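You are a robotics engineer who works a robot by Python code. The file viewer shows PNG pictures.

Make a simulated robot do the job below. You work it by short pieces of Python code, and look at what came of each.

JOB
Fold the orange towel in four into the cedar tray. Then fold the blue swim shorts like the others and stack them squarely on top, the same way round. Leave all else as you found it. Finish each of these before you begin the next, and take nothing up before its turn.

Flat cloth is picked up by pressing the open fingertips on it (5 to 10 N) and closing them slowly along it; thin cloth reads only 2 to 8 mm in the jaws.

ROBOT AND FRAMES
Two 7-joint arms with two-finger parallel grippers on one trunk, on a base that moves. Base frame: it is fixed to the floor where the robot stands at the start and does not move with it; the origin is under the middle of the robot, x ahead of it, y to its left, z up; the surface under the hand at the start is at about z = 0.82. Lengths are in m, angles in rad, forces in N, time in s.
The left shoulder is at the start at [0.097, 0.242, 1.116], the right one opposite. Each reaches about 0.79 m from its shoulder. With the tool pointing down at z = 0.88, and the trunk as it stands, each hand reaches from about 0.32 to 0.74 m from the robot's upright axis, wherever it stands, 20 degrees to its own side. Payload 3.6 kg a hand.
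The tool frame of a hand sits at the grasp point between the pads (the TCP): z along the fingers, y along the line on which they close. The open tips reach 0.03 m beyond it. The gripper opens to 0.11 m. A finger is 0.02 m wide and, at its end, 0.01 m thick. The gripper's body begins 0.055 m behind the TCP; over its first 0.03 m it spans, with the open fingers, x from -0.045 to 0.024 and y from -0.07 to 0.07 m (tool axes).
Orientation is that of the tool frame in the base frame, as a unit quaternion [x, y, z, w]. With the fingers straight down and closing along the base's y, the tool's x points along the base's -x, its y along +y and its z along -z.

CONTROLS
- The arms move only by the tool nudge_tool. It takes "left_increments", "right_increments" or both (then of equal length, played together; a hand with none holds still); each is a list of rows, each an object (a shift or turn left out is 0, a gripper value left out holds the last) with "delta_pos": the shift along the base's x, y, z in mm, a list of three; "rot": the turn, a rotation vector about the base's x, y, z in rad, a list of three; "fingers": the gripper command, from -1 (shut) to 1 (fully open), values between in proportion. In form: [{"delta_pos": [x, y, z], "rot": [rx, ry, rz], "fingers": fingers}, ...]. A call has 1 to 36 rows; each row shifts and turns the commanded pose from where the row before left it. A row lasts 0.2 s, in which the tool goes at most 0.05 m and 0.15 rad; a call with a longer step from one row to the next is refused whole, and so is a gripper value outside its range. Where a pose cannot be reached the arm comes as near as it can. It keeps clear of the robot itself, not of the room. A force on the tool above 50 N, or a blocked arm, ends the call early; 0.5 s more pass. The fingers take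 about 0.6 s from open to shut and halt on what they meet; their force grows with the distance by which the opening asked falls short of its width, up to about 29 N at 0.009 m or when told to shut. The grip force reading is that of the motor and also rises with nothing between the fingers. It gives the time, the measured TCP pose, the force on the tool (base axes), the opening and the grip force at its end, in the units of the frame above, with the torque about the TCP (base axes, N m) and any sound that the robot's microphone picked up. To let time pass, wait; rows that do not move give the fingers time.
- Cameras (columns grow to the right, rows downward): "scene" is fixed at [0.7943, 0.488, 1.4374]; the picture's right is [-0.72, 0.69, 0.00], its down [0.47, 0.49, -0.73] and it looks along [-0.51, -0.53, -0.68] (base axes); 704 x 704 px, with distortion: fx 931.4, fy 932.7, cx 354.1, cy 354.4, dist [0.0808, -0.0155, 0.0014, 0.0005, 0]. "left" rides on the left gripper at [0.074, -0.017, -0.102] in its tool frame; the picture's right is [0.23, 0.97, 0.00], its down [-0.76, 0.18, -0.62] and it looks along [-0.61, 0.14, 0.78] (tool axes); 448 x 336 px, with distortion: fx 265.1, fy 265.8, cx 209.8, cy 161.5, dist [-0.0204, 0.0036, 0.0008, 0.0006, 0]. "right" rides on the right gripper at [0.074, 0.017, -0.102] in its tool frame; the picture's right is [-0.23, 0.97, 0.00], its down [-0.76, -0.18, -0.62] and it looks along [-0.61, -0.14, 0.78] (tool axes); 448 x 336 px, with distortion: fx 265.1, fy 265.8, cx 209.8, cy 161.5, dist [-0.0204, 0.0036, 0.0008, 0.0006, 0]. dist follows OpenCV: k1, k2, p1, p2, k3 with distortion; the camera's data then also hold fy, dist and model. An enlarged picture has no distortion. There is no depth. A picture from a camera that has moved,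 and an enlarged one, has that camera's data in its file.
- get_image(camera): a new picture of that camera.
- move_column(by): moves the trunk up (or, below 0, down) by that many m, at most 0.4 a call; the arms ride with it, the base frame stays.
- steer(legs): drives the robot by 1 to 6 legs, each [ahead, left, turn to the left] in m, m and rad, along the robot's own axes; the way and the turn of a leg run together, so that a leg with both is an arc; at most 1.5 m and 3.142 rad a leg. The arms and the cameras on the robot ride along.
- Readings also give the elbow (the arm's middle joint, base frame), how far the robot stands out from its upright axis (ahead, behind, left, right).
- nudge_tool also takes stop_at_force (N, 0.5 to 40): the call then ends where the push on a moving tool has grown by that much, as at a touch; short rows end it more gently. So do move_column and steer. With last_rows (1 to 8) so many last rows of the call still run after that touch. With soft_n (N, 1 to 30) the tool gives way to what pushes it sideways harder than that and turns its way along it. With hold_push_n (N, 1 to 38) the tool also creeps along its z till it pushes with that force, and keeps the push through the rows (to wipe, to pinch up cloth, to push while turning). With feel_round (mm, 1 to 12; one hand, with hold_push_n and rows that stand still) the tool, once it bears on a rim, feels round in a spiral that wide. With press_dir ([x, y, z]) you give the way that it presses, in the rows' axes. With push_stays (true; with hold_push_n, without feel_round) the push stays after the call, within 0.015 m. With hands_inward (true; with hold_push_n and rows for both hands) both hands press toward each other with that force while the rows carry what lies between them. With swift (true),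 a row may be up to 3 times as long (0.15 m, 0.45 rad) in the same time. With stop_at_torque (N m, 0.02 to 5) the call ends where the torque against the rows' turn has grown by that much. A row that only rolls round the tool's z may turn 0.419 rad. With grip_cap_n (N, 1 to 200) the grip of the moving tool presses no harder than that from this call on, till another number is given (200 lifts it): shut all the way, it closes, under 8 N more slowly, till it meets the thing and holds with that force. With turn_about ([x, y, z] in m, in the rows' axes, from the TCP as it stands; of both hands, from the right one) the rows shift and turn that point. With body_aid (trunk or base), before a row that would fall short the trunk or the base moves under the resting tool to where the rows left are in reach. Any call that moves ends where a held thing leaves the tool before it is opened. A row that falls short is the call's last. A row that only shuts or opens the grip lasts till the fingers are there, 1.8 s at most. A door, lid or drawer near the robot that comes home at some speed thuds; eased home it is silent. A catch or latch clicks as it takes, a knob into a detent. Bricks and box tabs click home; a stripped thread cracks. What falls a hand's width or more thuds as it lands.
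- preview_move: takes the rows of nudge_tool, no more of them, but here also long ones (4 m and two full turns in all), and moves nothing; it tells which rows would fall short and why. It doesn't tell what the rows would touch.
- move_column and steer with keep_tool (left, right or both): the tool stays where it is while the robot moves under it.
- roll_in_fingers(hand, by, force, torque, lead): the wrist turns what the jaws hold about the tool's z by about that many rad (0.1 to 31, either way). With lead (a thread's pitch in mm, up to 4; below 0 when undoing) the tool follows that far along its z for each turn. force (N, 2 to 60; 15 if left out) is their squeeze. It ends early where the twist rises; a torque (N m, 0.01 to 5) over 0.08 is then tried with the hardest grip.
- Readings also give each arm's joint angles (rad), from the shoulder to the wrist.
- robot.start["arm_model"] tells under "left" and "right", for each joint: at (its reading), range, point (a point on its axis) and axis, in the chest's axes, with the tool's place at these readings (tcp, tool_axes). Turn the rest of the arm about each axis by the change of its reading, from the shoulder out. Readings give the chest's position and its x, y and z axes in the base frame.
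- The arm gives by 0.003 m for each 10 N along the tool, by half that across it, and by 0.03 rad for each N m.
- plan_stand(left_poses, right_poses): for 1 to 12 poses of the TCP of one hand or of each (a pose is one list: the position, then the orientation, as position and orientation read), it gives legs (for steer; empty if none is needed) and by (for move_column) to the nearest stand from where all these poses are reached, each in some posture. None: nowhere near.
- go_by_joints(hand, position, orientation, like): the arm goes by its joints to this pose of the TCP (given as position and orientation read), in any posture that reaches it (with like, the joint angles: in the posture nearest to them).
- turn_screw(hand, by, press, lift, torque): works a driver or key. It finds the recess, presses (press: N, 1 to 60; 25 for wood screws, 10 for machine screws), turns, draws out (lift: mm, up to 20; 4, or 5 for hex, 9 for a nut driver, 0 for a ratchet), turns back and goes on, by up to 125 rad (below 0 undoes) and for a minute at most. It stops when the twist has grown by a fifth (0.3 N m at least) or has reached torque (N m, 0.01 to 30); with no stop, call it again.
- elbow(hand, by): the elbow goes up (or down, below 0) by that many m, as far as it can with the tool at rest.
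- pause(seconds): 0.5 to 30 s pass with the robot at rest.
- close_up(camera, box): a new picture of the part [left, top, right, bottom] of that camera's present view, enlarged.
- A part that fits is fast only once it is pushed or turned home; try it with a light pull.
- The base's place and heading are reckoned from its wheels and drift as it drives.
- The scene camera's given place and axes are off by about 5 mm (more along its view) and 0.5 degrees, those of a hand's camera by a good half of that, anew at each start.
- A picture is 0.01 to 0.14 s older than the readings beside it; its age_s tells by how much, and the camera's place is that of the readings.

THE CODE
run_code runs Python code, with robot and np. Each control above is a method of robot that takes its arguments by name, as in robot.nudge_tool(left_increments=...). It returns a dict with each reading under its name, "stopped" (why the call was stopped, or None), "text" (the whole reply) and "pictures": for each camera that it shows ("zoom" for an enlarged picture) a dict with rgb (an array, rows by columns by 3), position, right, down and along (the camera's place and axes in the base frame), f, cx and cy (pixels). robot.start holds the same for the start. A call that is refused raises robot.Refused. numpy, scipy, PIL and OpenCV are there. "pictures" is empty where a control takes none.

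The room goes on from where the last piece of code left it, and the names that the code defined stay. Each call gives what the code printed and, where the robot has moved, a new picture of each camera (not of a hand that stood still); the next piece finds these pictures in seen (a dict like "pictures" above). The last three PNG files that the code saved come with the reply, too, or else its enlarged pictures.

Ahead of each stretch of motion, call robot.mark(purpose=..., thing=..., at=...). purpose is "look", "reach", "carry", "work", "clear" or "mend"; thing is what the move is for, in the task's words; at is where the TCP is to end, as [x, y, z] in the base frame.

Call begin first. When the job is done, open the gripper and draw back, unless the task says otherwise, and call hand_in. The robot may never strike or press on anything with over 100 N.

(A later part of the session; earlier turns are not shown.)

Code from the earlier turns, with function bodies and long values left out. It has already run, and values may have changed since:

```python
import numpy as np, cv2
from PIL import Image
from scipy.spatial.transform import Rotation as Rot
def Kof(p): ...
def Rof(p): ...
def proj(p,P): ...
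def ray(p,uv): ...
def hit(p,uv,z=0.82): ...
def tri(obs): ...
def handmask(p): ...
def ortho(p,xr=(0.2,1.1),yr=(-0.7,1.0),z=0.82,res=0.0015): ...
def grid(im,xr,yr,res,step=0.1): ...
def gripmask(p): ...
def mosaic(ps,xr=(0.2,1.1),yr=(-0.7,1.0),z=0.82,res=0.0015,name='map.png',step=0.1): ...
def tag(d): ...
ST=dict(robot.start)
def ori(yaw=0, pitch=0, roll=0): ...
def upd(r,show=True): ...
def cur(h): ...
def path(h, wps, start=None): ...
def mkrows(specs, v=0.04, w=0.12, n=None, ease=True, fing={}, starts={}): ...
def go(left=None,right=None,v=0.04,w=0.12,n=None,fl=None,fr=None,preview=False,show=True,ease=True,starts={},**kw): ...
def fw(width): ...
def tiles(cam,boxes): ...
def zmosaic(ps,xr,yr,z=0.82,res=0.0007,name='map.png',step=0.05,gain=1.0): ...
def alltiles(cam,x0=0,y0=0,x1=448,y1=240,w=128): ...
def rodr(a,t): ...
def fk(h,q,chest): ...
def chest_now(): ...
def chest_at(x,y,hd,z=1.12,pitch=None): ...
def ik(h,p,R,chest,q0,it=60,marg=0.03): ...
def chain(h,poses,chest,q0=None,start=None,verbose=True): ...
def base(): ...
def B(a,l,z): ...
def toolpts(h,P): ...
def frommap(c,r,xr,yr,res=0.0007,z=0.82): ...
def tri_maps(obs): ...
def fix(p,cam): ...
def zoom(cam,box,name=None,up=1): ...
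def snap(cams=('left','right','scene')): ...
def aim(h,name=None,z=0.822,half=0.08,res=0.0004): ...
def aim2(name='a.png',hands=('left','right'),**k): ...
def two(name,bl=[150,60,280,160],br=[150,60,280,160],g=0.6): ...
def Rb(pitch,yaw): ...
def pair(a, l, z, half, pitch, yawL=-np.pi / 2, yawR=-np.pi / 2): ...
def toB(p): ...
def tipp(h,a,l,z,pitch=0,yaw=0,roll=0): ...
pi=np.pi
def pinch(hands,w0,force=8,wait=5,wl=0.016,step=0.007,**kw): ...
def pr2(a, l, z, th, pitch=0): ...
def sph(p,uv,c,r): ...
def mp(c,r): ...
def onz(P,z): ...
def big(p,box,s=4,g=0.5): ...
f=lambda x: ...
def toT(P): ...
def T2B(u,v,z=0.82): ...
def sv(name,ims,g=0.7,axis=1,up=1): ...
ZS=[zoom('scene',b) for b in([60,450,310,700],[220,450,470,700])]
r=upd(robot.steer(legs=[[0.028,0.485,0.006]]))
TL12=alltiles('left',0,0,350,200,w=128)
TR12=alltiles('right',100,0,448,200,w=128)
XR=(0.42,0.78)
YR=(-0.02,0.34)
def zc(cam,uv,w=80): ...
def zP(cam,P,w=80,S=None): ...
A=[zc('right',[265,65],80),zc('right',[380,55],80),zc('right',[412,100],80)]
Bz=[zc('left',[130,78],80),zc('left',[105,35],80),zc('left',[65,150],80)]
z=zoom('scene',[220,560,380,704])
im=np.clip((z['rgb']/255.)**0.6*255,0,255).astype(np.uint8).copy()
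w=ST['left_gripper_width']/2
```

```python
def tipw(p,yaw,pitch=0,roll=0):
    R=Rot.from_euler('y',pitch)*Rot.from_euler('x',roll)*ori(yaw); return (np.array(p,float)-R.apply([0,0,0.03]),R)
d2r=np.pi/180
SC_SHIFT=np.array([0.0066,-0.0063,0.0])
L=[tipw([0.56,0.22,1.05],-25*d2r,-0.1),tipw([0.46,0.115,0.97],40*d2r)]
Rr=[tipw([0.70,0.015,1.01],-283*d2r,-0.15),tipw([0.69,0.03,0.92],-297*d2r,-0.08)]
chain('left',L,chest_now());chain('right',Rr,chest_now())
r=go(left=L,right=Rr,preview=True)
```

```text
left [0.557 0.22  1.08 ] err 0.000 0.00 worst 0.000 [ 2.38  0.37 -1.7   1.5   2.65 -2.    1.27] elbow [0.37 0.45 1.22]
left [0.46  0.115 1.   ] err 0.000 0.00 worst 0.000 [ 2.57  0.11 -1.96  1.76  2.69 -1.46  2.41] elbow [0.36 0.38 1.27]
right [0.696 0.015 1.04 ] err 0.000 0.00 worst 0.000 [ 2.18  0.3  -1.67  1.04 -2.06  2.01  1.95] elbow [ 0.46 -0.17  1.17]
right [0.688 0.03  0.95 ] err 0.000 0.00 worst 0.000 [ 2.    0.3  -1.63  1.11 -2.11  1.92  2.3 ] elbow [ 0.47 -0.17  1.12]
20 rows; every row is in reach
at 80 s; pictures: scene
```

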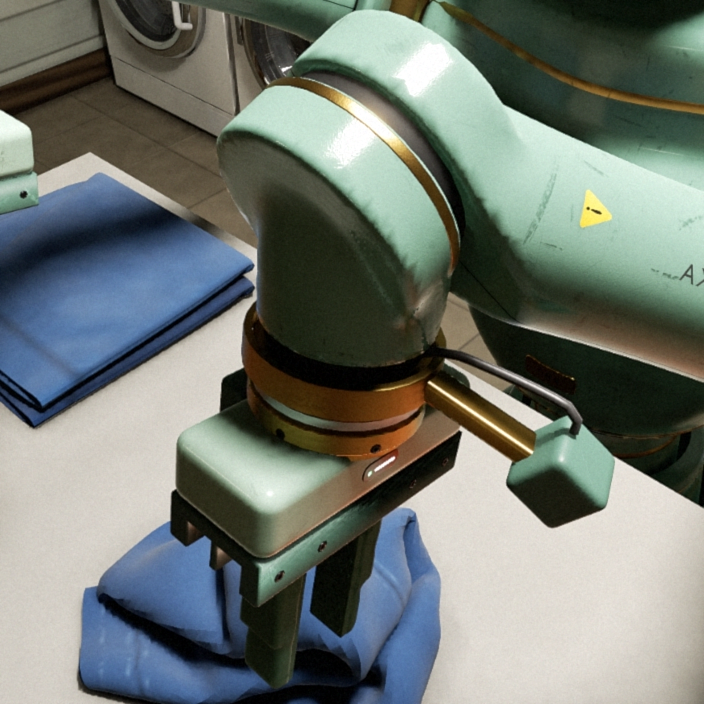

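```python
robot.mark(purpose='reach',thing='blue swim shorts',at=[0.476,0.115,0.855])
L=[tipw([0.56,0.22,1.05],-25*d2r,-0.1),tipw([0.455,0.10,0.95],40*d2r)]
go(left=L,right=Rr,fl=fw(0.04),fr=fw(0.036),w=0.135)
print(ST['left_joint angles'],ST['right_joint angles'],ST['left_elbow'],ST['right_elbow'])
S13=snap()
ZL=zP('left',[0.475,0.115,0.83],200,S13);ZR=zP('right',[0.675,0.07,0.83],200,S13)
sv('a.png',[ZL['rgb'],ZR['rgb']],g=0.6,up=1.6)
```

```text
t 84.4 stopped: None
  left [0.455  0.0991 0.9798] q [-0.341  0.94  -0.002  0.001] F [0.5, -0.1, 0.3] w 0.0404 g 0.0
  right [0.687  0.0295 0.9499] q [-0.522  0.852 -0.021  0.036] F [0.1, -0.1, 0.0] w 0.0361 g 0.0
[2.557, 0.054, -1.984, 1.765, 2.656, -1.377, 2.412] [2.007, 0.309, -1.635, 1.119, -2.103, 1.918, 2.311] [0.3661, 0.3582, 1.266] [0.4679, -0.1761, 1.119]
at 84 s; pictures: scene, right, left, a.png
```

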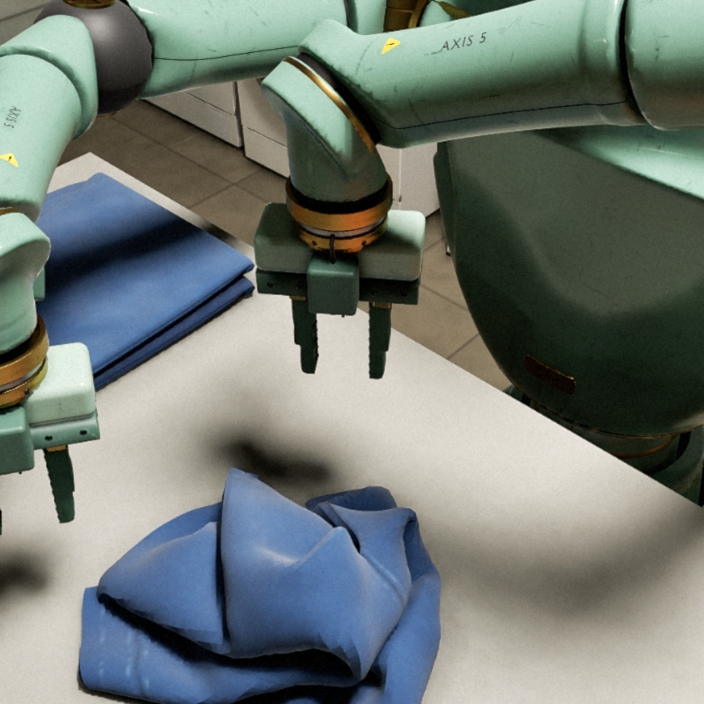

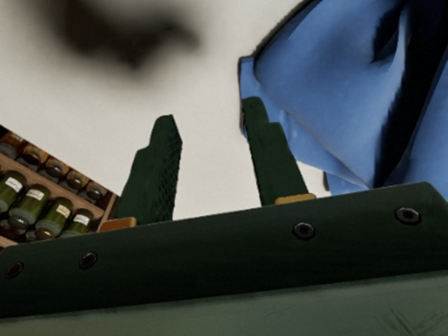

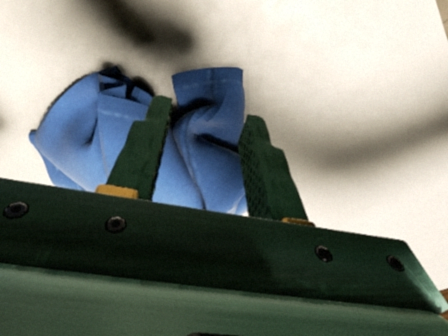

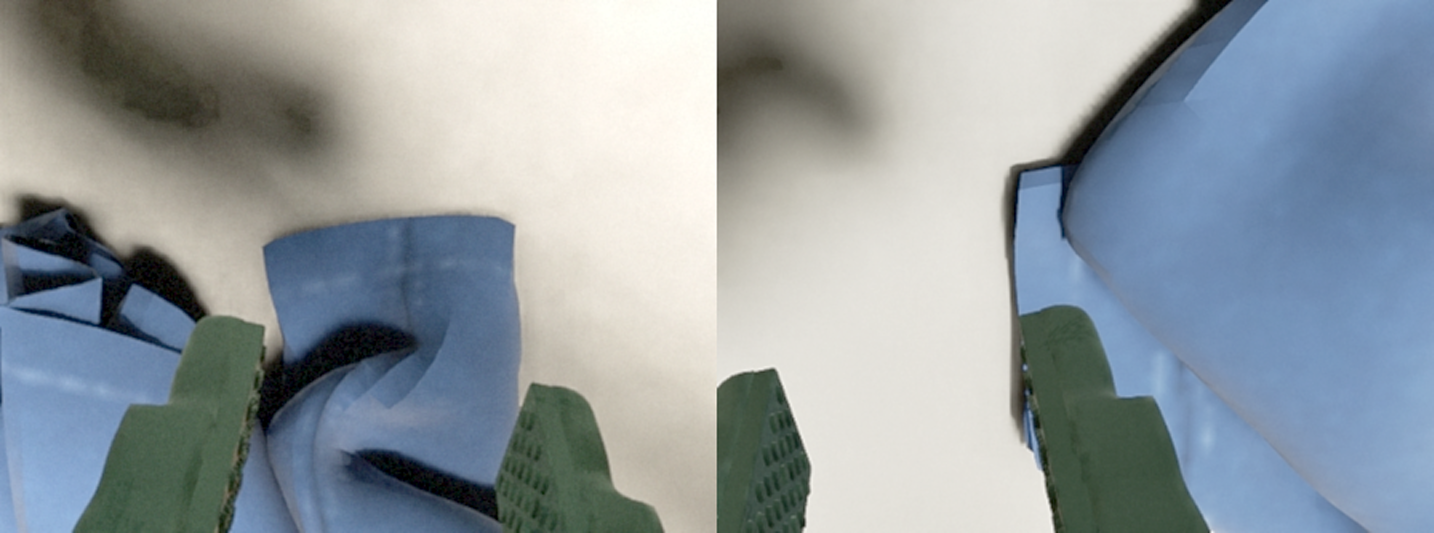

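```python
def enh(im,s=25,k=5):
    g=cv2.GaussianBlur(im.astype(np.float32),(0,0),1.2).mean(2); b=cv2.GaussianBlur(g,(0,0),s)
    o=np.clip(128+(g-b)/(b+10)*128*k,0,255).astype(np.uint8); return np.dstack([o]*3)
z1=zoom('left',[165,60,250,124]); z2=zoom('left',[85,55,170,119]); z3=zoom('right',[215,45,300,109])
sv('a.png',[np.hstack([np.clip((z['rgb']/255.)**0.55*255,0,255).astype(np.uint8) for z in(z1,z2,z3)]),np.hstack([enh(z['rgb'],10) for z in(z1,z2,z3)])],g=1,axis=0)
sv('b.png',[np.hstack([enh(z['rgb'],10) for z in A]),np.hstack([enh(z['rgb'],10) for z in Bz])],g=1,axis=0)
sv('c.png',[enh(zoom('scene',[70,560,214,704])['rgb'],14),enh(zoom('scene',[290,470,450,630])['rgb'],14)],g=1)
```

```text
at 84 s; pictures: a.png, b.png, c.png
```

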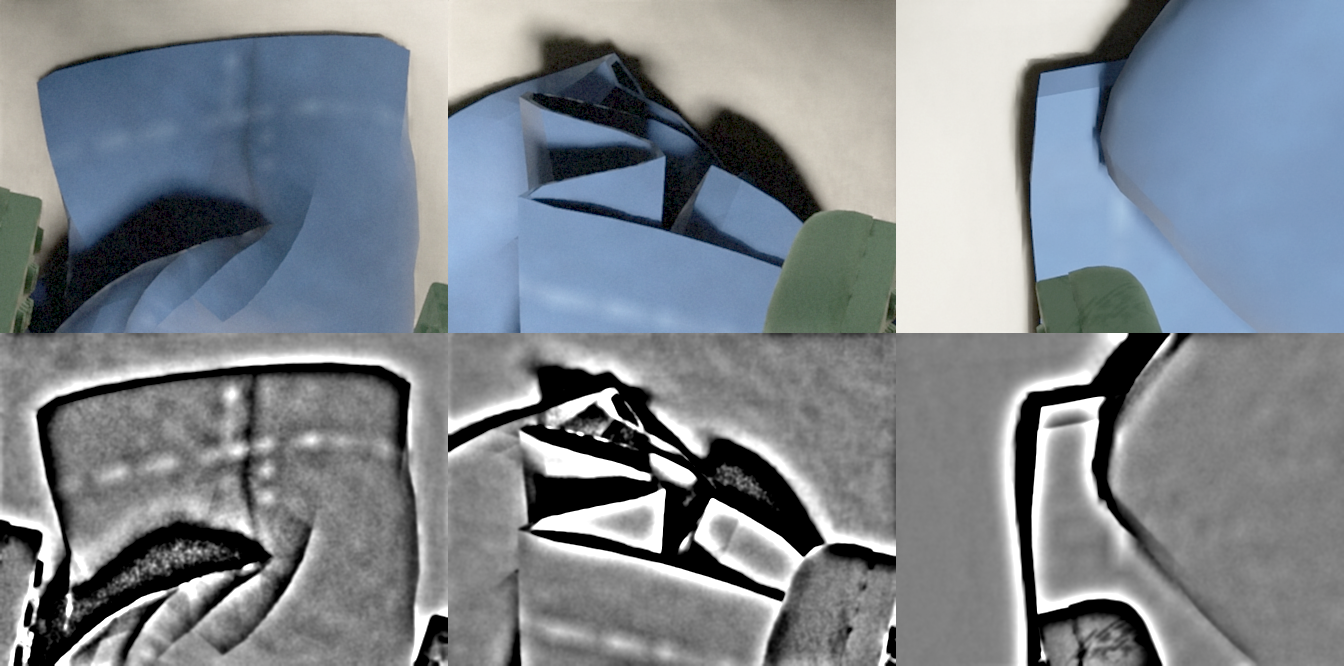

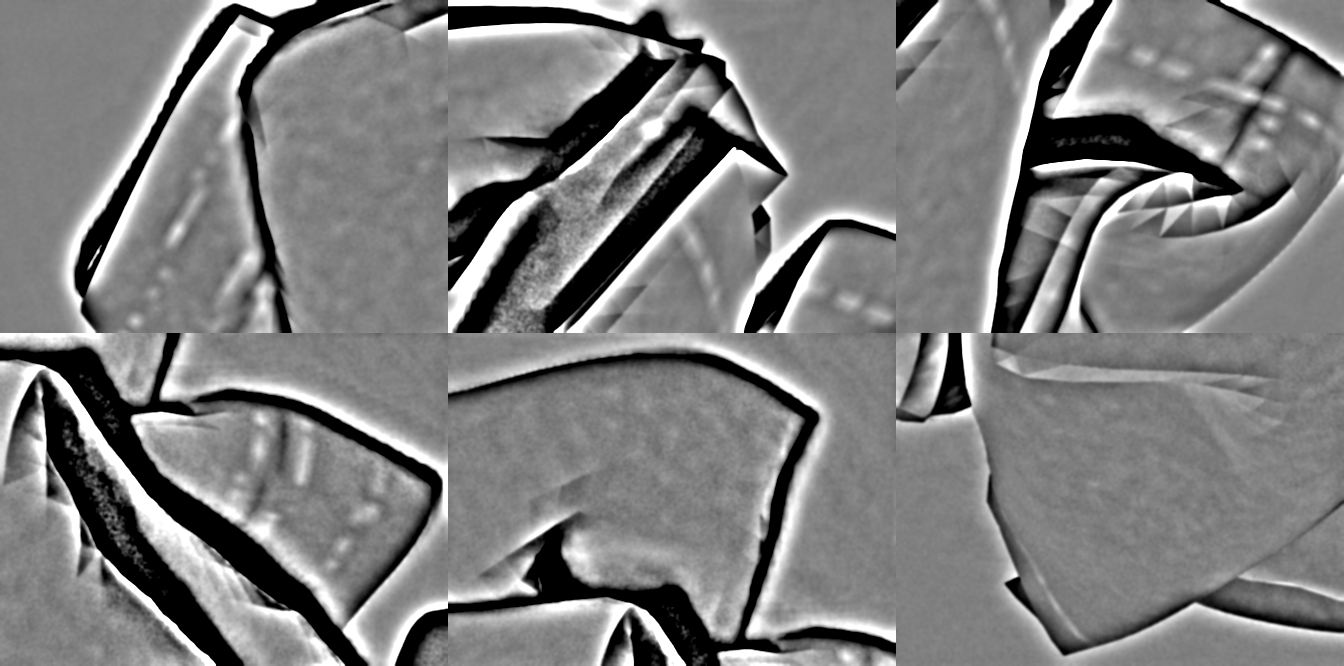

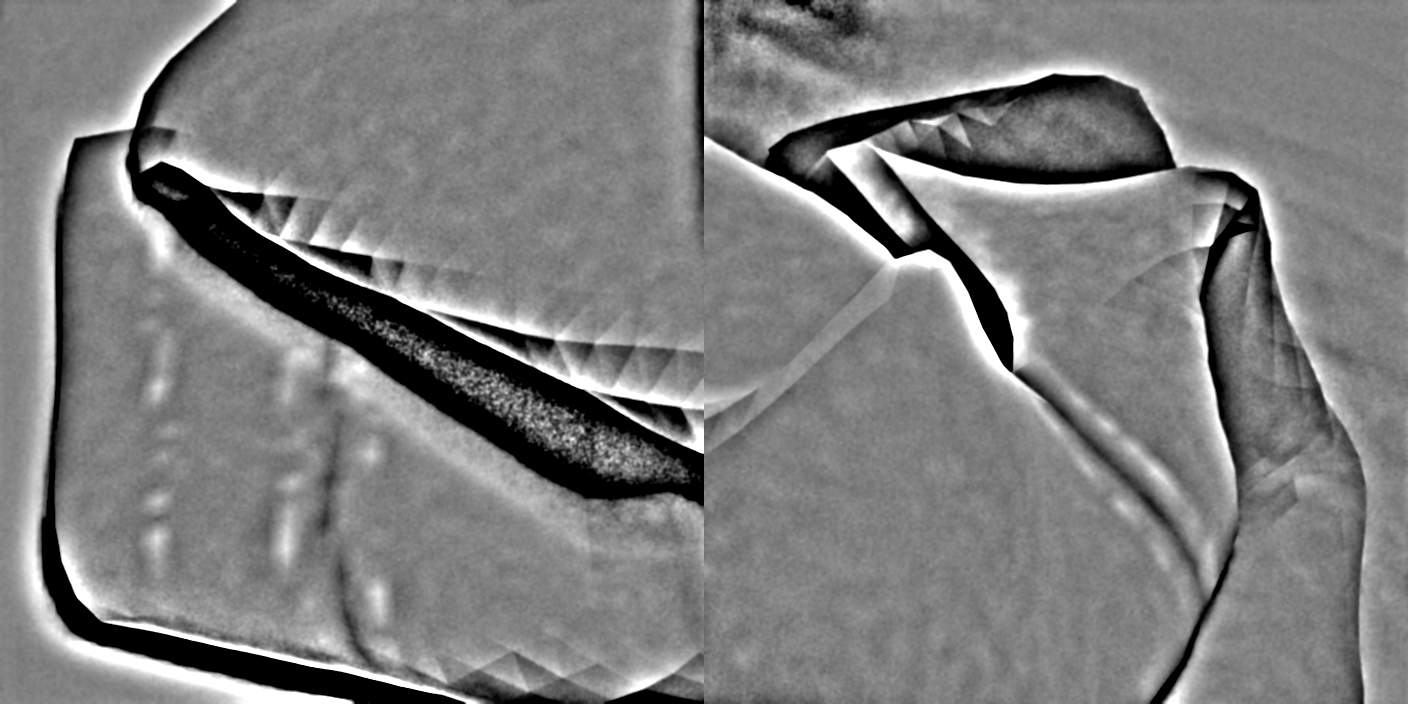

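```python
robot.mark(purpose='reach',thing='blue swim shorts',at=[0.655,0.237,0.86])
L=[tipw([0.55,0.19,0.985],-25*d2r,-0.05),tipw([0.655,0.265,0.915],-97*d2r,-0.05)]
Rr=[tipw([0.69,0.035,0.90],-299*d2r,-0.05),tipw([0.70,0.045,0.875],-302*d2r,0.0)]
r=go(left=L,right=Rr,preview=True,w=0.135)
if 'every row is in reach' in r['text']:
    go(left=L,right=Rr,w=0.135,fl=fw(0.034),fr=fw(0.034))
    print(ST['left_joint angles'],ST['right_joint angles'],ST['left_elbow'],ST['right_elbow'])
    S14=snap()
    ZL=zP('left',[0.65,0.235,0.83],150,S14);ZR=zP('right',[0.675,0.06,0.83],150,S14)
    sv('a.png',[ZL['rgb'],ZR['rgb']],g=0.6,up=1.6)
```

```text
20 rows; every row is in reach
t 88.8 stopped: None
  left [0.6537 0.2656 0.9444] q [0.747 0.664 0.017 0.016] F [0.2, -0.3, 0.2] w 0.0345 g 0.1
  right [0.7005 0.0446 0.9041] q [-0.484  0.875 -0.001 -0.002] F [0.2, -0.2, -0.4] w 0.0331 g 0.0
[1.88, 0.321, -1.414, 1.175, 2.231, -2.112, -0.194] [1.92, 0.178, -1.655, 0.874, -2.084, 1.911, 2.288] [0.42, 0.444, 1.087] [0.4739, -0.1349, 1.092]
at 89 s; pictures: scene, right, left, a.png
```

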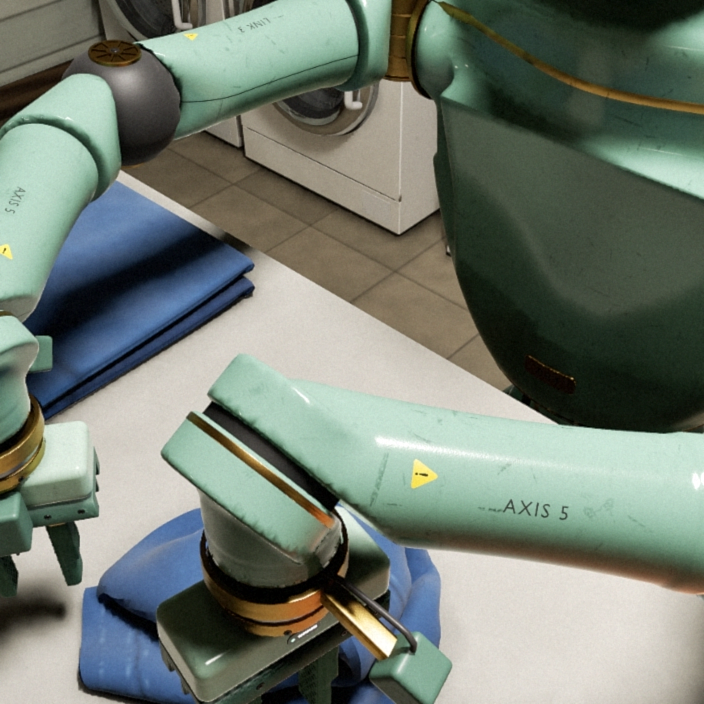

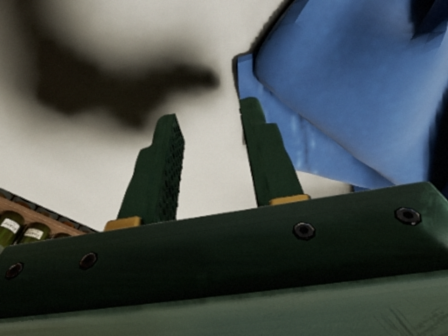

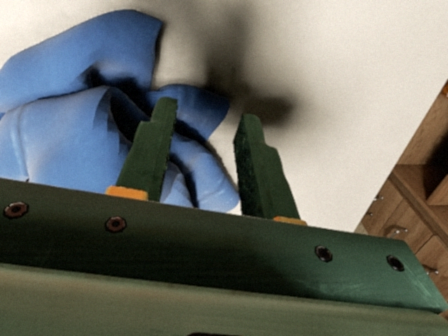

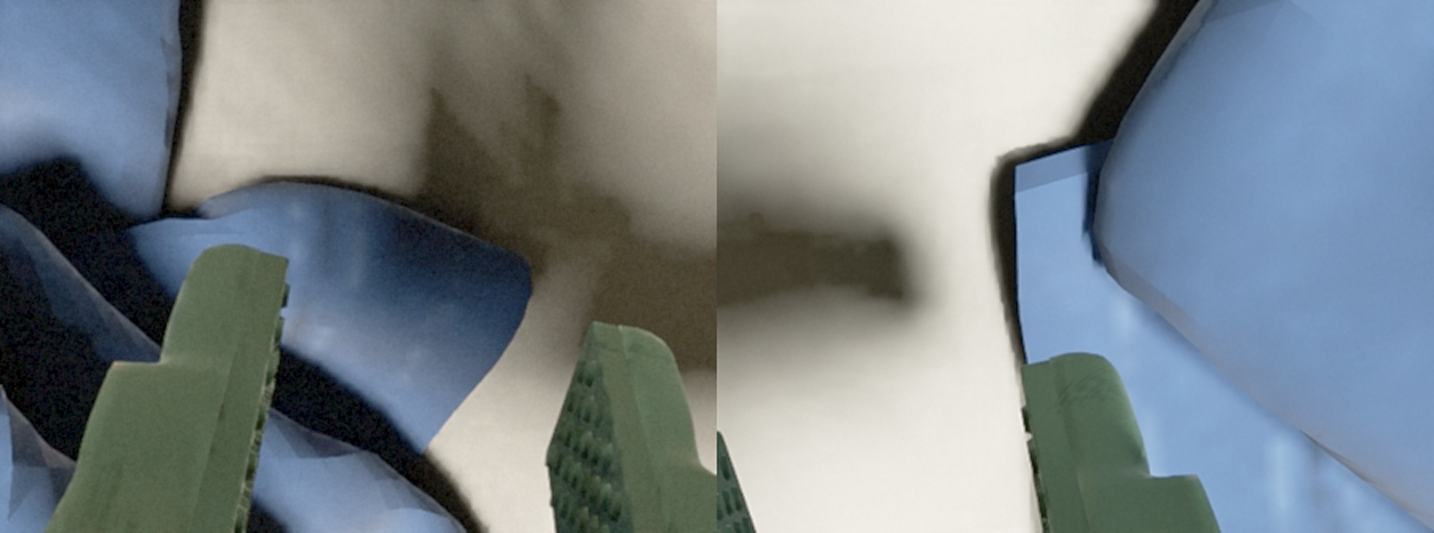

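```python
print('A corner',tri([(A[0],[238,12]),(z3,[144,72]),(ZR,[298/1.6,165/1.6])]))
print('A tip',tri([(A[0],[243,88]),(z3,[209,160]),(ZR,[378/1.6,240/1.6])]))
print('B corner',tri([(Bz[0],[436,152]),(ZL,[530/1.6,268/1.6])]))
print('B junction',tri([(Bz[0],[340,297]),(ZL,[425/1.6,455/1.6])]))
print('B pleat',tri([(Bz[0],[132,84]),(ZL,[132/1.6,230/1.6])]))
print('B shoulder',tri([(Bz[0],[268,66]),(ZL,[300/1.6,182/1.6])]))
TL14=alltiles('left',90,50,260,200,w=100);TR14=alltiles('right',200,20,340,170,w=100)
XR=(0.58,0.74);YR=(0.15,0.31);YR2=(0.0,0.16)
Image.fromarray(np.hstack([grid(np.clip((zmosaic(T,XR,y,z=zz,res=0.00025,name=None)/255.)**0.6*255,0,255).astype(np.uint8),XR,y,0.00025,0.02) for T,y,zz in((TL14,YR,0.835),(TR14,YR2,0.832))])).save('a.png')
```

```text
A corner (array([0.6700685 , 0.03981626, 0.83795355]), [0.0002371832956832251, 0.000535606543423105, 0.0006286441473308918])
A tip (array([0.66896155, 0.05489773, 0.84215886]), [0.000713535403317398, 0.00034139727077310523, 0.0009778671719198038])
B corner (array([0.67751529, 0.25017042, 0.8547068 ]), [0.0003184202932000163, 0.000318420293199886])
B junction (array([0.66491418, 0.19802522, 0.83583104]), [0.0007590160213344041, 0.0007590160213344618])
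B pleat (array([0.60827943, 0.24313792, 0.83702766]), [0.0005475519767277711, 0.0005475519767277583])
B shoulder (array([0.63764631, 0.2571739 , 0.84348764]), [0.000340292171125767, 0.0003402921711260466])
at 89 s; pictures: a.png
```

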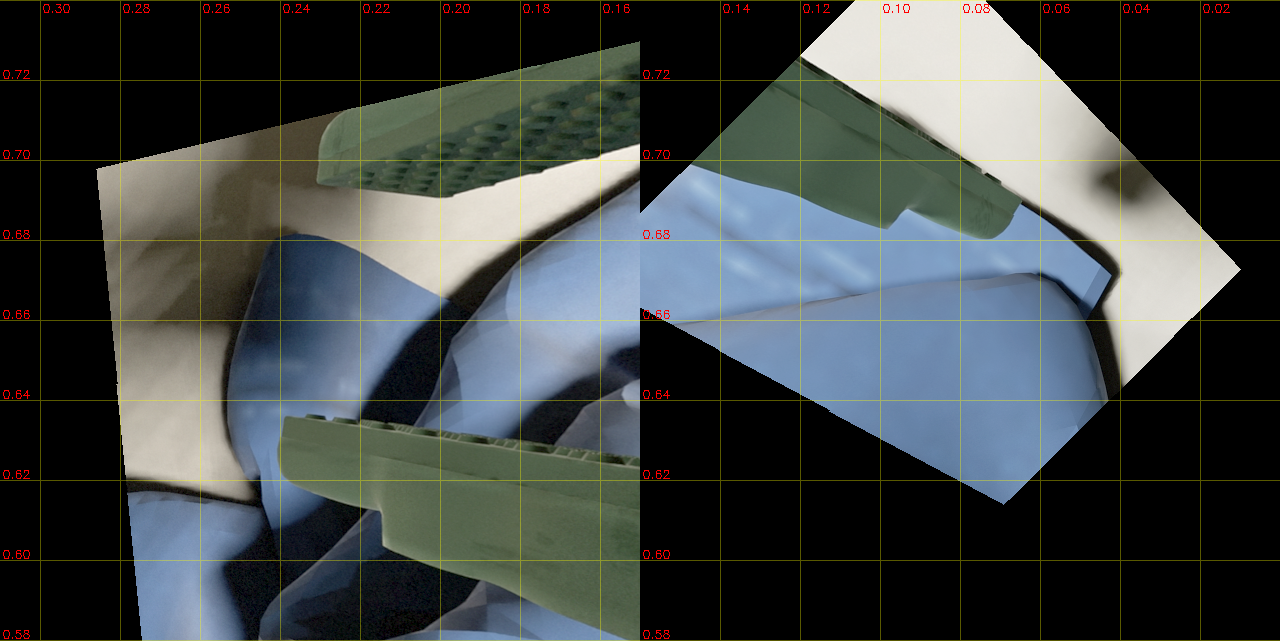

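```python
Ac=np.array([0.670,0.040]);dA=np.array([0.53,0.848]);nA=np.array([-0.848,0.53])
def Apt(s,n,z): return np.r_[Ac+s*dA+n*nA,z]
L=[tipw([0.660,0.262,0.905],-150*d2r,-0.03),tipw([0.666,0.246,0.878],-196*d2r,0)]
Rr=[tipw(Apt(0.02,-0.025,0.872),-255*d2r,0),tipw(Apt(0.026,-0.02,0.857),-212*d2r,0)]
r=go(left=L,right=Rr,preview=True,w=0.14)
if 'every row is in reach' in r['text']:
    go(left=L,right=Rr,w=0.14)
    print(ST['left_joint angles'],ST['right_joint angles'],ST['left_elbow'],ST['right_elbow'])
    S15=snap()
    ZL5=zoom('left',[130,40,330,190]);ZR5=zoom('right',[110,50,310,200])
    sv('a.png',[ZL5['rgb'],ZR5['rgb']],g=0.55,up=1.6)
```

```text
14 rows; every row is in reach
t 92.0 stopped: None
  left [0.6657 0.2462 0.9087] q [ 0.99  -0.139  0.002  0.006] F [0.2, -0.3, 0.1] w 0.0345 g 0.1
  right [0.7011 0.0518 0.8876] q [ 0.961 -0.275 -0.004  0.   ] F [0.3, -0.2, -0.3] w 0.0331 g 0.0
[1.66, 0.166, -1.068, 1.019, 2.046, -2.356, -1.874] [1.937, 0.147, -1.775, 0.843, -1.934, 1.81, 0.749] [0.4289, 0.4, 1.0281] [0.4729, -0.126, 1.0939]
at 92 s; pictures: scene, right, left, a.png
```

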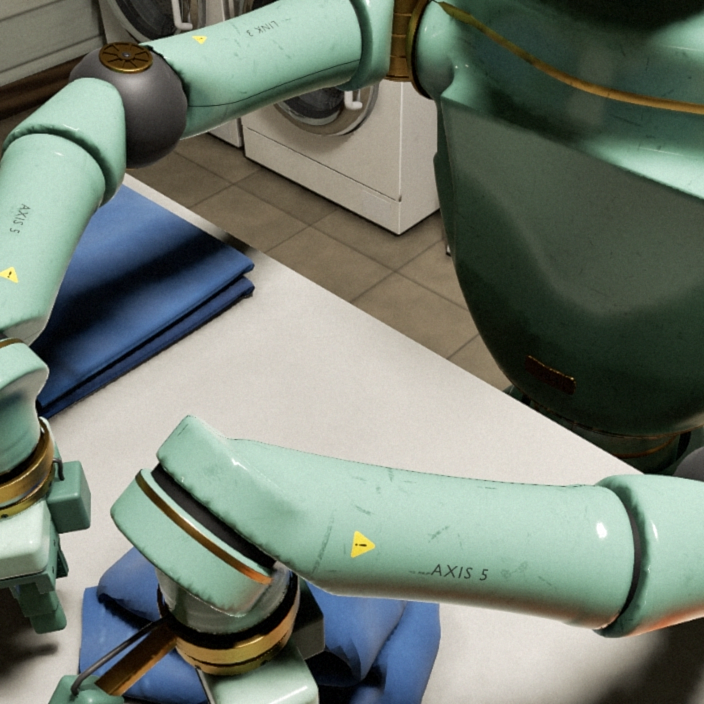

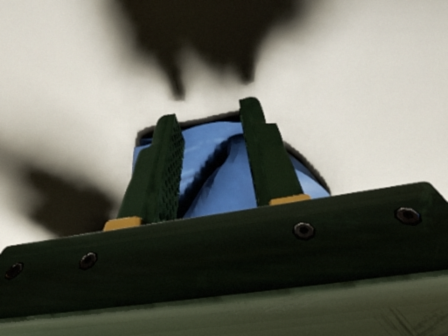

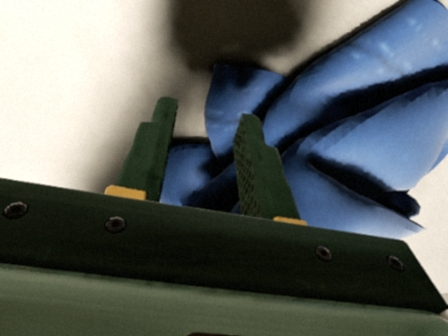

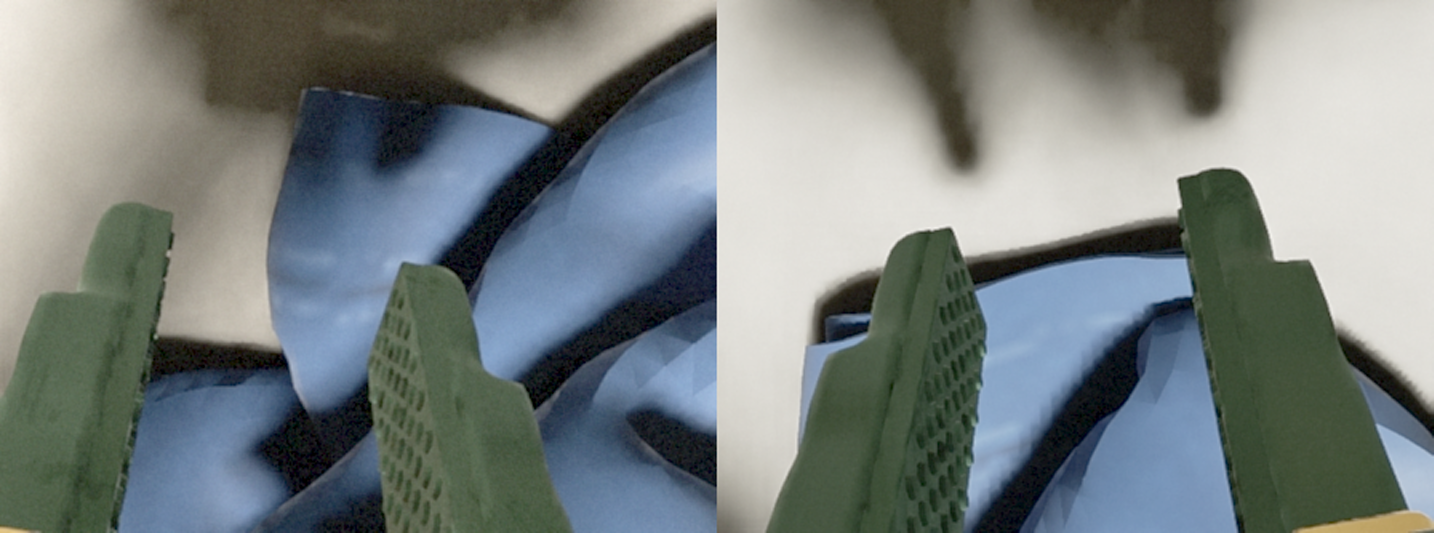

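```python
print('B corner',tri([(Bz[0],[436,152]),(ZL,[530/1.6,268/1.6]),(ZL5,[303/1.6,90/1.6])]))
print('B corner',tri([(ZL,[530/1.6,268/1.6]),(ZL5,[303/1.6,90/1.6])]))
print('B shoulder',tri([(ZL,[300/1.6,182/1.6]),(ZL5,[269/1.6,270/1.6])]))
za=zoom('left',[195,50,295,125]);zb=zoom('right',[165,100,265,175])
sv('a.png',[za['rgb'],zb['rgb']],g=0.45,up=1.6)
aim2('b.png',z=0.838,half=0.06,res=0.0003)
```

```text
B corner (array([0.68125062, 0.23885553, 0.83016204]), [0.0018393028432153512, 0.0005388530688378598, 0.0017128040546992638])
B corner (array([0.68103382, 0.23811339, 0.8309188 ]), [0.0008518667211755864, 0.0008518667211757049])
B shoulder (array([0.63708351, 0.24708002, 0.82080494]), [0.0005010752112397835, 0.0005010752112397875])
at 92 s; pictures: a.png, b.png
```

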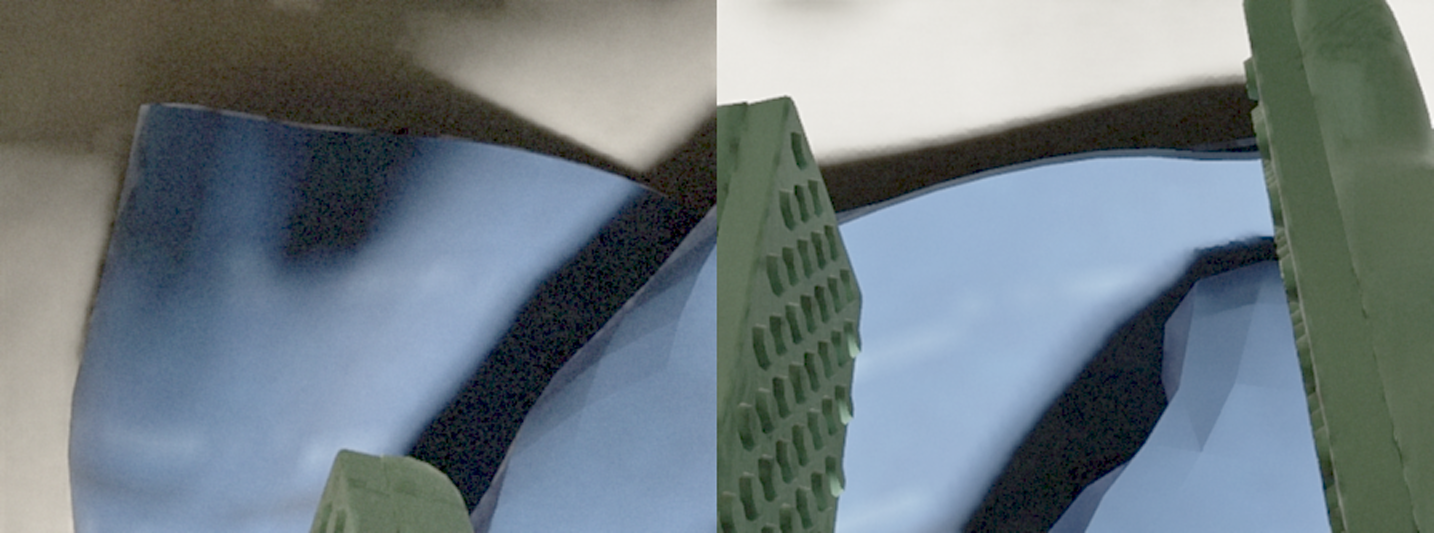

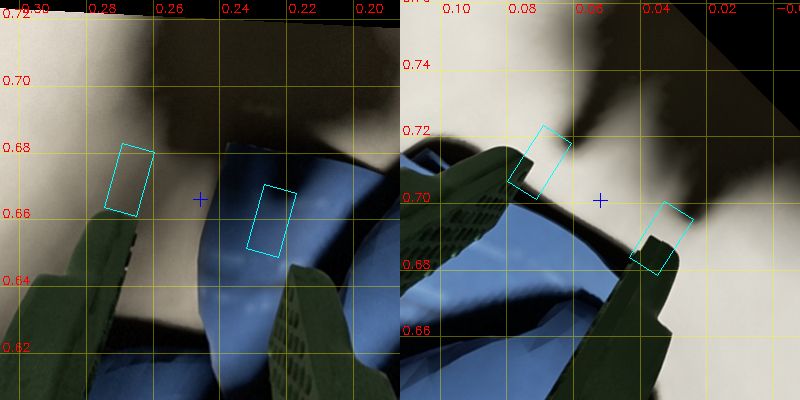

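```python
L=[tipw([0.669,0.244,0.858],-195*d2r),tipw([0.668,0.241,0.843],-194*d2r),tipw([0.664,0.221,0.839],-194*d2r)]
Rr=[tipw(Apt(0.029,-0.011,0.849),-212*d2r),tipw(Apt(0.029,-0.008,0.839),-212*d2r),tipw(Apt(0.029,0.010,0.837),-212*d2r)]
go(left=L,right=Rr,v=0.008,fl=fw(0.028),fr=fw(0.028))
two('a.png',[150,70,280,168],[150,70,280,168],0.45)
```

```text
t 94.3 stopped: None
  left [0.665  0.2205 0.8695] q [ 0.992 -0.125 -0.002 -0.002] F [0.3, -0.3, 0.2] w 0.0283 g 0.1
  right [0.6768 0.0698 0.8669] q [ 0.961 -0.275  0.003 -0.001] F [0.7, -0.4, -0.1] w 0.0282 g 0.1
at 94 s; pictures: scene, right, left, a.png
```

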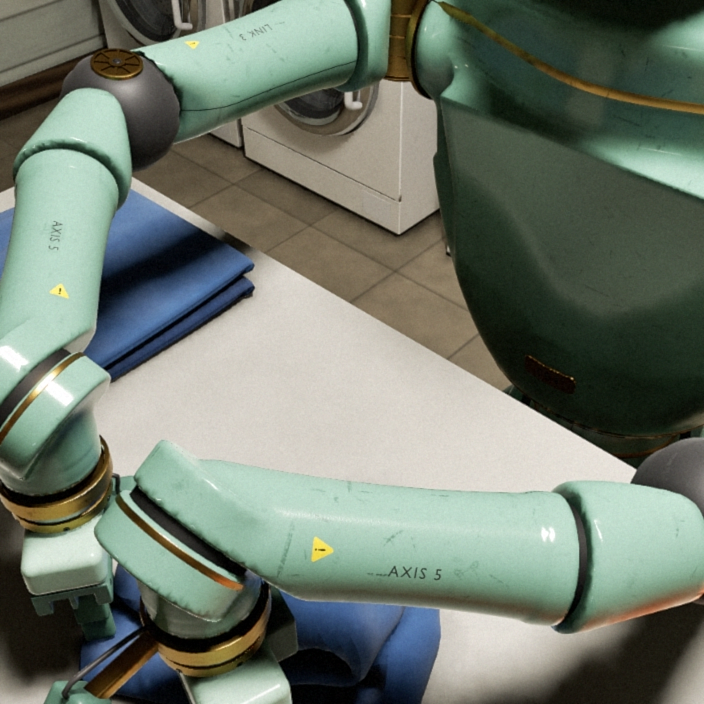

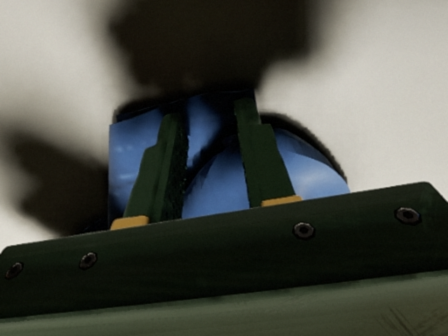

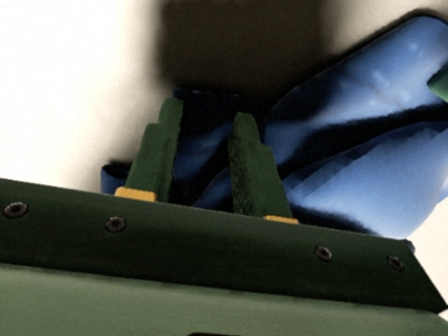

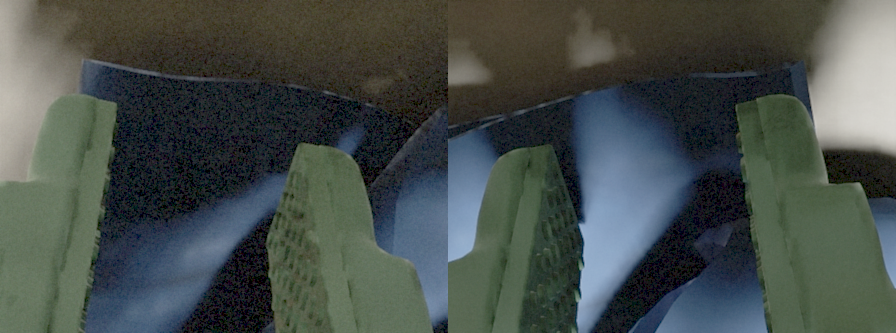

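```python
go(left=[tipw([0.665,0.218,0.832],-194*d2r)],right=[tipw(Apt(0.029,0.008,0.834),-212*d2r)],n=1,show=False)
pinch(('left','right'),0.028,force=7,wait=5,wl=0.016,step=0.006)
two('a.png',[150,70,280,168],[150,70,280,168],0.45)
```

```text
t 97.3 stopped: None
  left [0.6641 0.2175 0.8514] q [ 0.993 -0.121  0.004 -0.001] F [-0.4, 0.7, 8.0] w 0.0029 g 22.9
  right [0.6778 0.0694 0.8593] q [ 0.961 -0.276  0.003  0.   ] F [0.6, -1.0, 6.5] w 0.0029 g 23.7
at 97 s; pictures: scene, right, left, a.png
```

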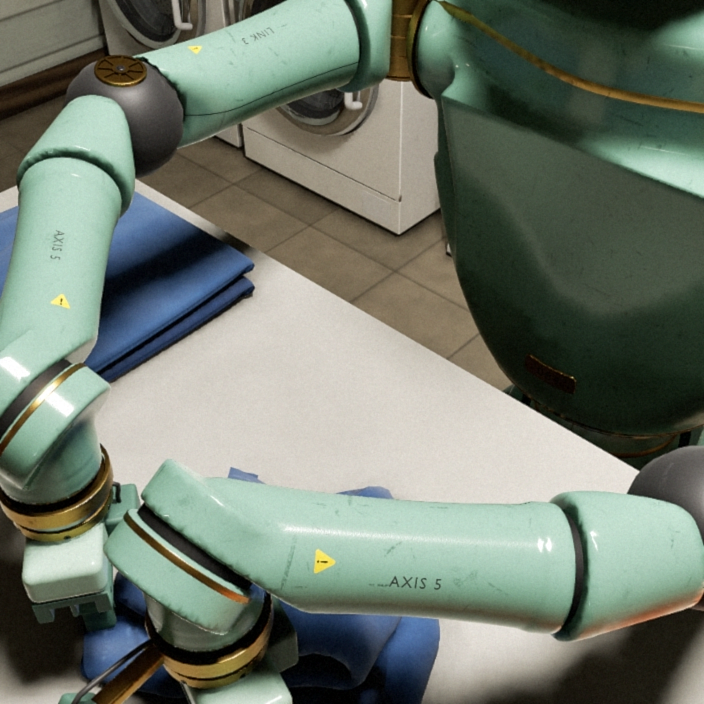

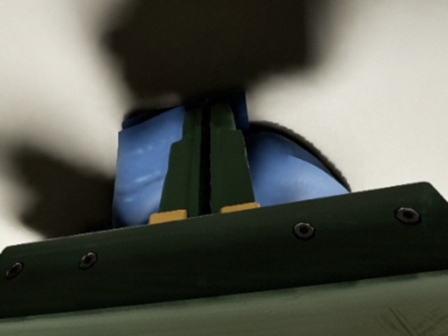

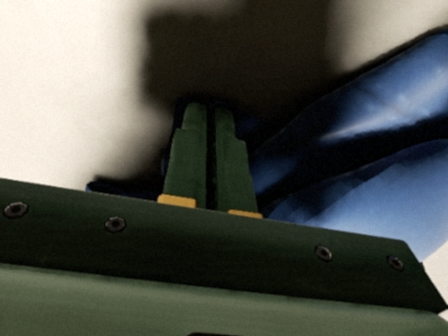

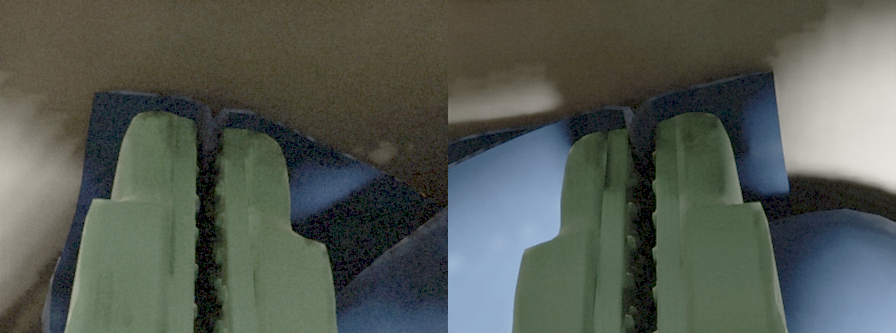

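```python
ZOFF={'left':0.0,'right':0.007}
tL=toolpts('left',[0,0,0.03]);tR=toolpts('right',[0,0,0.03]);print(toB(tL),toB(tR))
def wp(a,l,z,half,pitch,dy=0): return (tipp('left',a,l+half,z,pitch,-pi-dy),tipp('right',a,l-half,z,pitch,-pi-dy))
W=[(tipw(tL+[0.003,0.003,0.06],-190*d2r),tipw(tR+[0,-0.003,0.06],-204*d2r)),wp(0.64,0.005,1.02,0.10,-0.25,0.08),wp(0.61,0.02,1.20,0.125,-0.6),wp(0.56,0.04,1.38,0.135,-0.9)]
for i,h in enumerate(('left','right')): chain(h,[w[i] for w in W],chest_now())
r=go(left=[w[0] for w in W],right=[w[1] for w in W],preview=True,v=0.03)
```

```text
[0.64661747 0.07292831] [ 0.64850853 -0.07586521]
left [0.667 0.221 0.911] err 0.000 0.00 worst 0.000 [ 1.68  0.09 -1.08  0.94  2.02 -2.34 -1.77] elbow [0.43 0.37 1.03]
left [0.648 0.248 1.049] err 0.000 0.00 worst 0.000 [ 1.91  0.28 -1.13  1.27  2.21 -2.43 -1.38] elbow [0.42 0.43 1.11]
left [0.605 0.285 1.225] err 0.000 0.00 worst 0.000 [ 2.24  0.4  -1.09  1.41  2.3  -2.49 -1.24] elbow [0.38 0.47 1.2 ]
left [0.547 0.311 1.399] err 0.000 0.00 worst 0.000 [ 2.55  0.35 -0.98  1.2   2.27 -2.61 -1.35] elbow [0.33 0.45 1.28]
right [0.678 0.066 0.919] err 0.000 0.00 worst 0.000 [ 2.01  0.17 -1.77  0.98 -1.92  1.84  0.7 ] elbow [ 0.47 -0.13  1.12]
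right [0.664 0.049 1.056] err 0.000 0.00 worst 0.000 [ 2.29  0.32 -1.74  1.26 -1.94  1.85  0.42] elbow [ 0.44 -0.18  1.2 ]
right [0.625 0.036 1.232] err 0.000 0.00 worst 0.000 [ 2.62  0.38 -1.68  1.35 -2.01  1.9   0.35] elbow [ 0.38 -0.2   1.28]
right [0.568 0.041 1.406] err 0.000 0.00 worst 0.000 [ 2.92  0.24 -1.66  1.06 -2.04  1.97  0.16] elbow [ 0.31 -0.17  1.34]
21 rows; every row is in reach
at 97 s; pictures: scene
```

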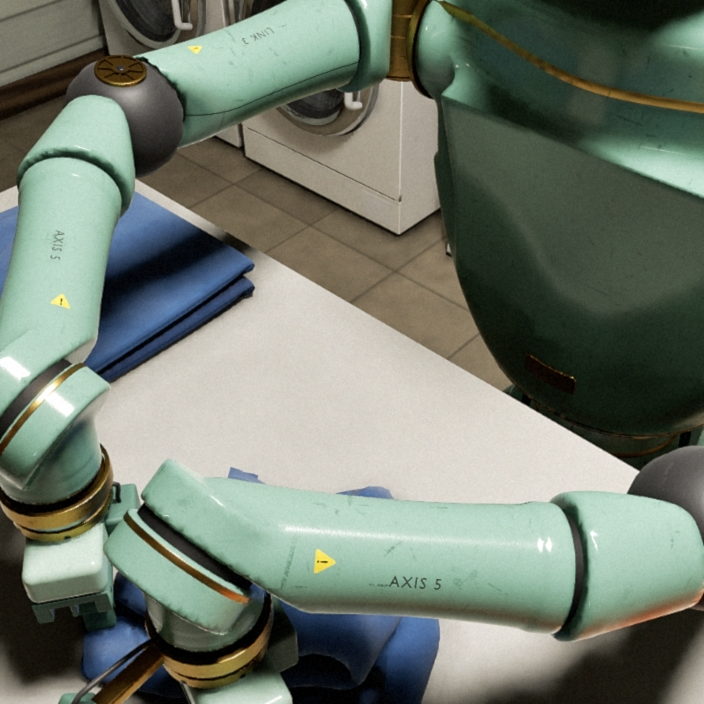

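```python
robot.mark(purpose='work',thing='blue swim shorts',at=list(W[3][0][0]))
go(left=[w[0] for w in W[:3]],right=[w[1] for w in W[:3]],v=0.03)
```

```text
t 100.9 stopped: None
  left [0.6056 0.2857 1.2213] q [ 0.955  0.038  0.293 -0.01 ] F [0.2, -0.2, -1.1] w 0.0027 g 23.1
  right [0.6255 0.0362 1.2288] q [ 0.955  0.037  0.295 -0.009] F [-0.3, 1.8, -1.0] w 0.0029 g 24.0
at 101 s; pictures: scene, right, left
```

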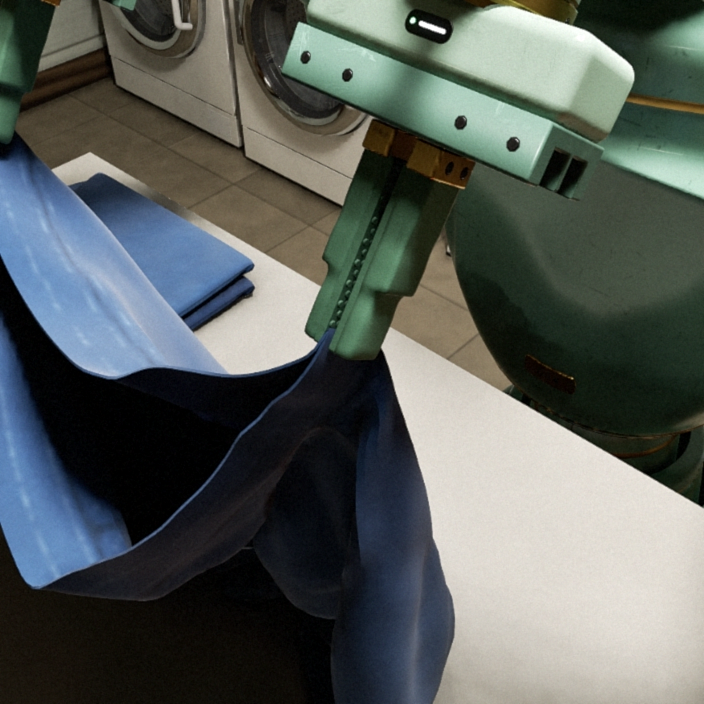

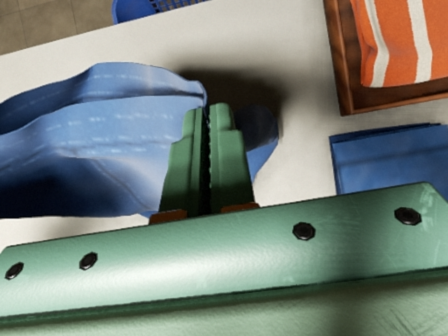

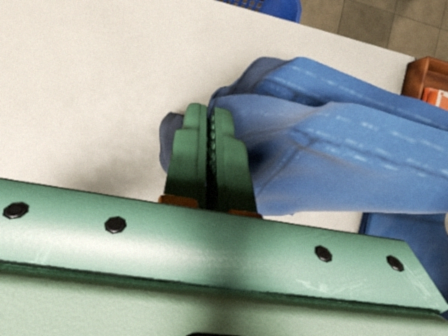

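```python
S16=snap()
zs=zoom('scene',[200,280,480,560]); 
o=np.clip((zs['rgb']/255.)**0.4*255,0,255).astype(np.uint8)
Image.fromarray(np.hstack([o,enh(zs['rgb'],14,3)])).save('a.png')
zl=zoom('left',[150,45,350,195]);zr=zoom('right',[90,50,290,200])
sv('b.png',[zl['rgb'],zr['rgb']],g=0.8,up=1.6)
Image.fromarray(np.clip((S16['scene']['rgb']/255.)**0.4*255,0,255).astype(np.uint8)).save('c.png')
```

```text
at 102 s; pictures: a.png, b.png, c.png
```

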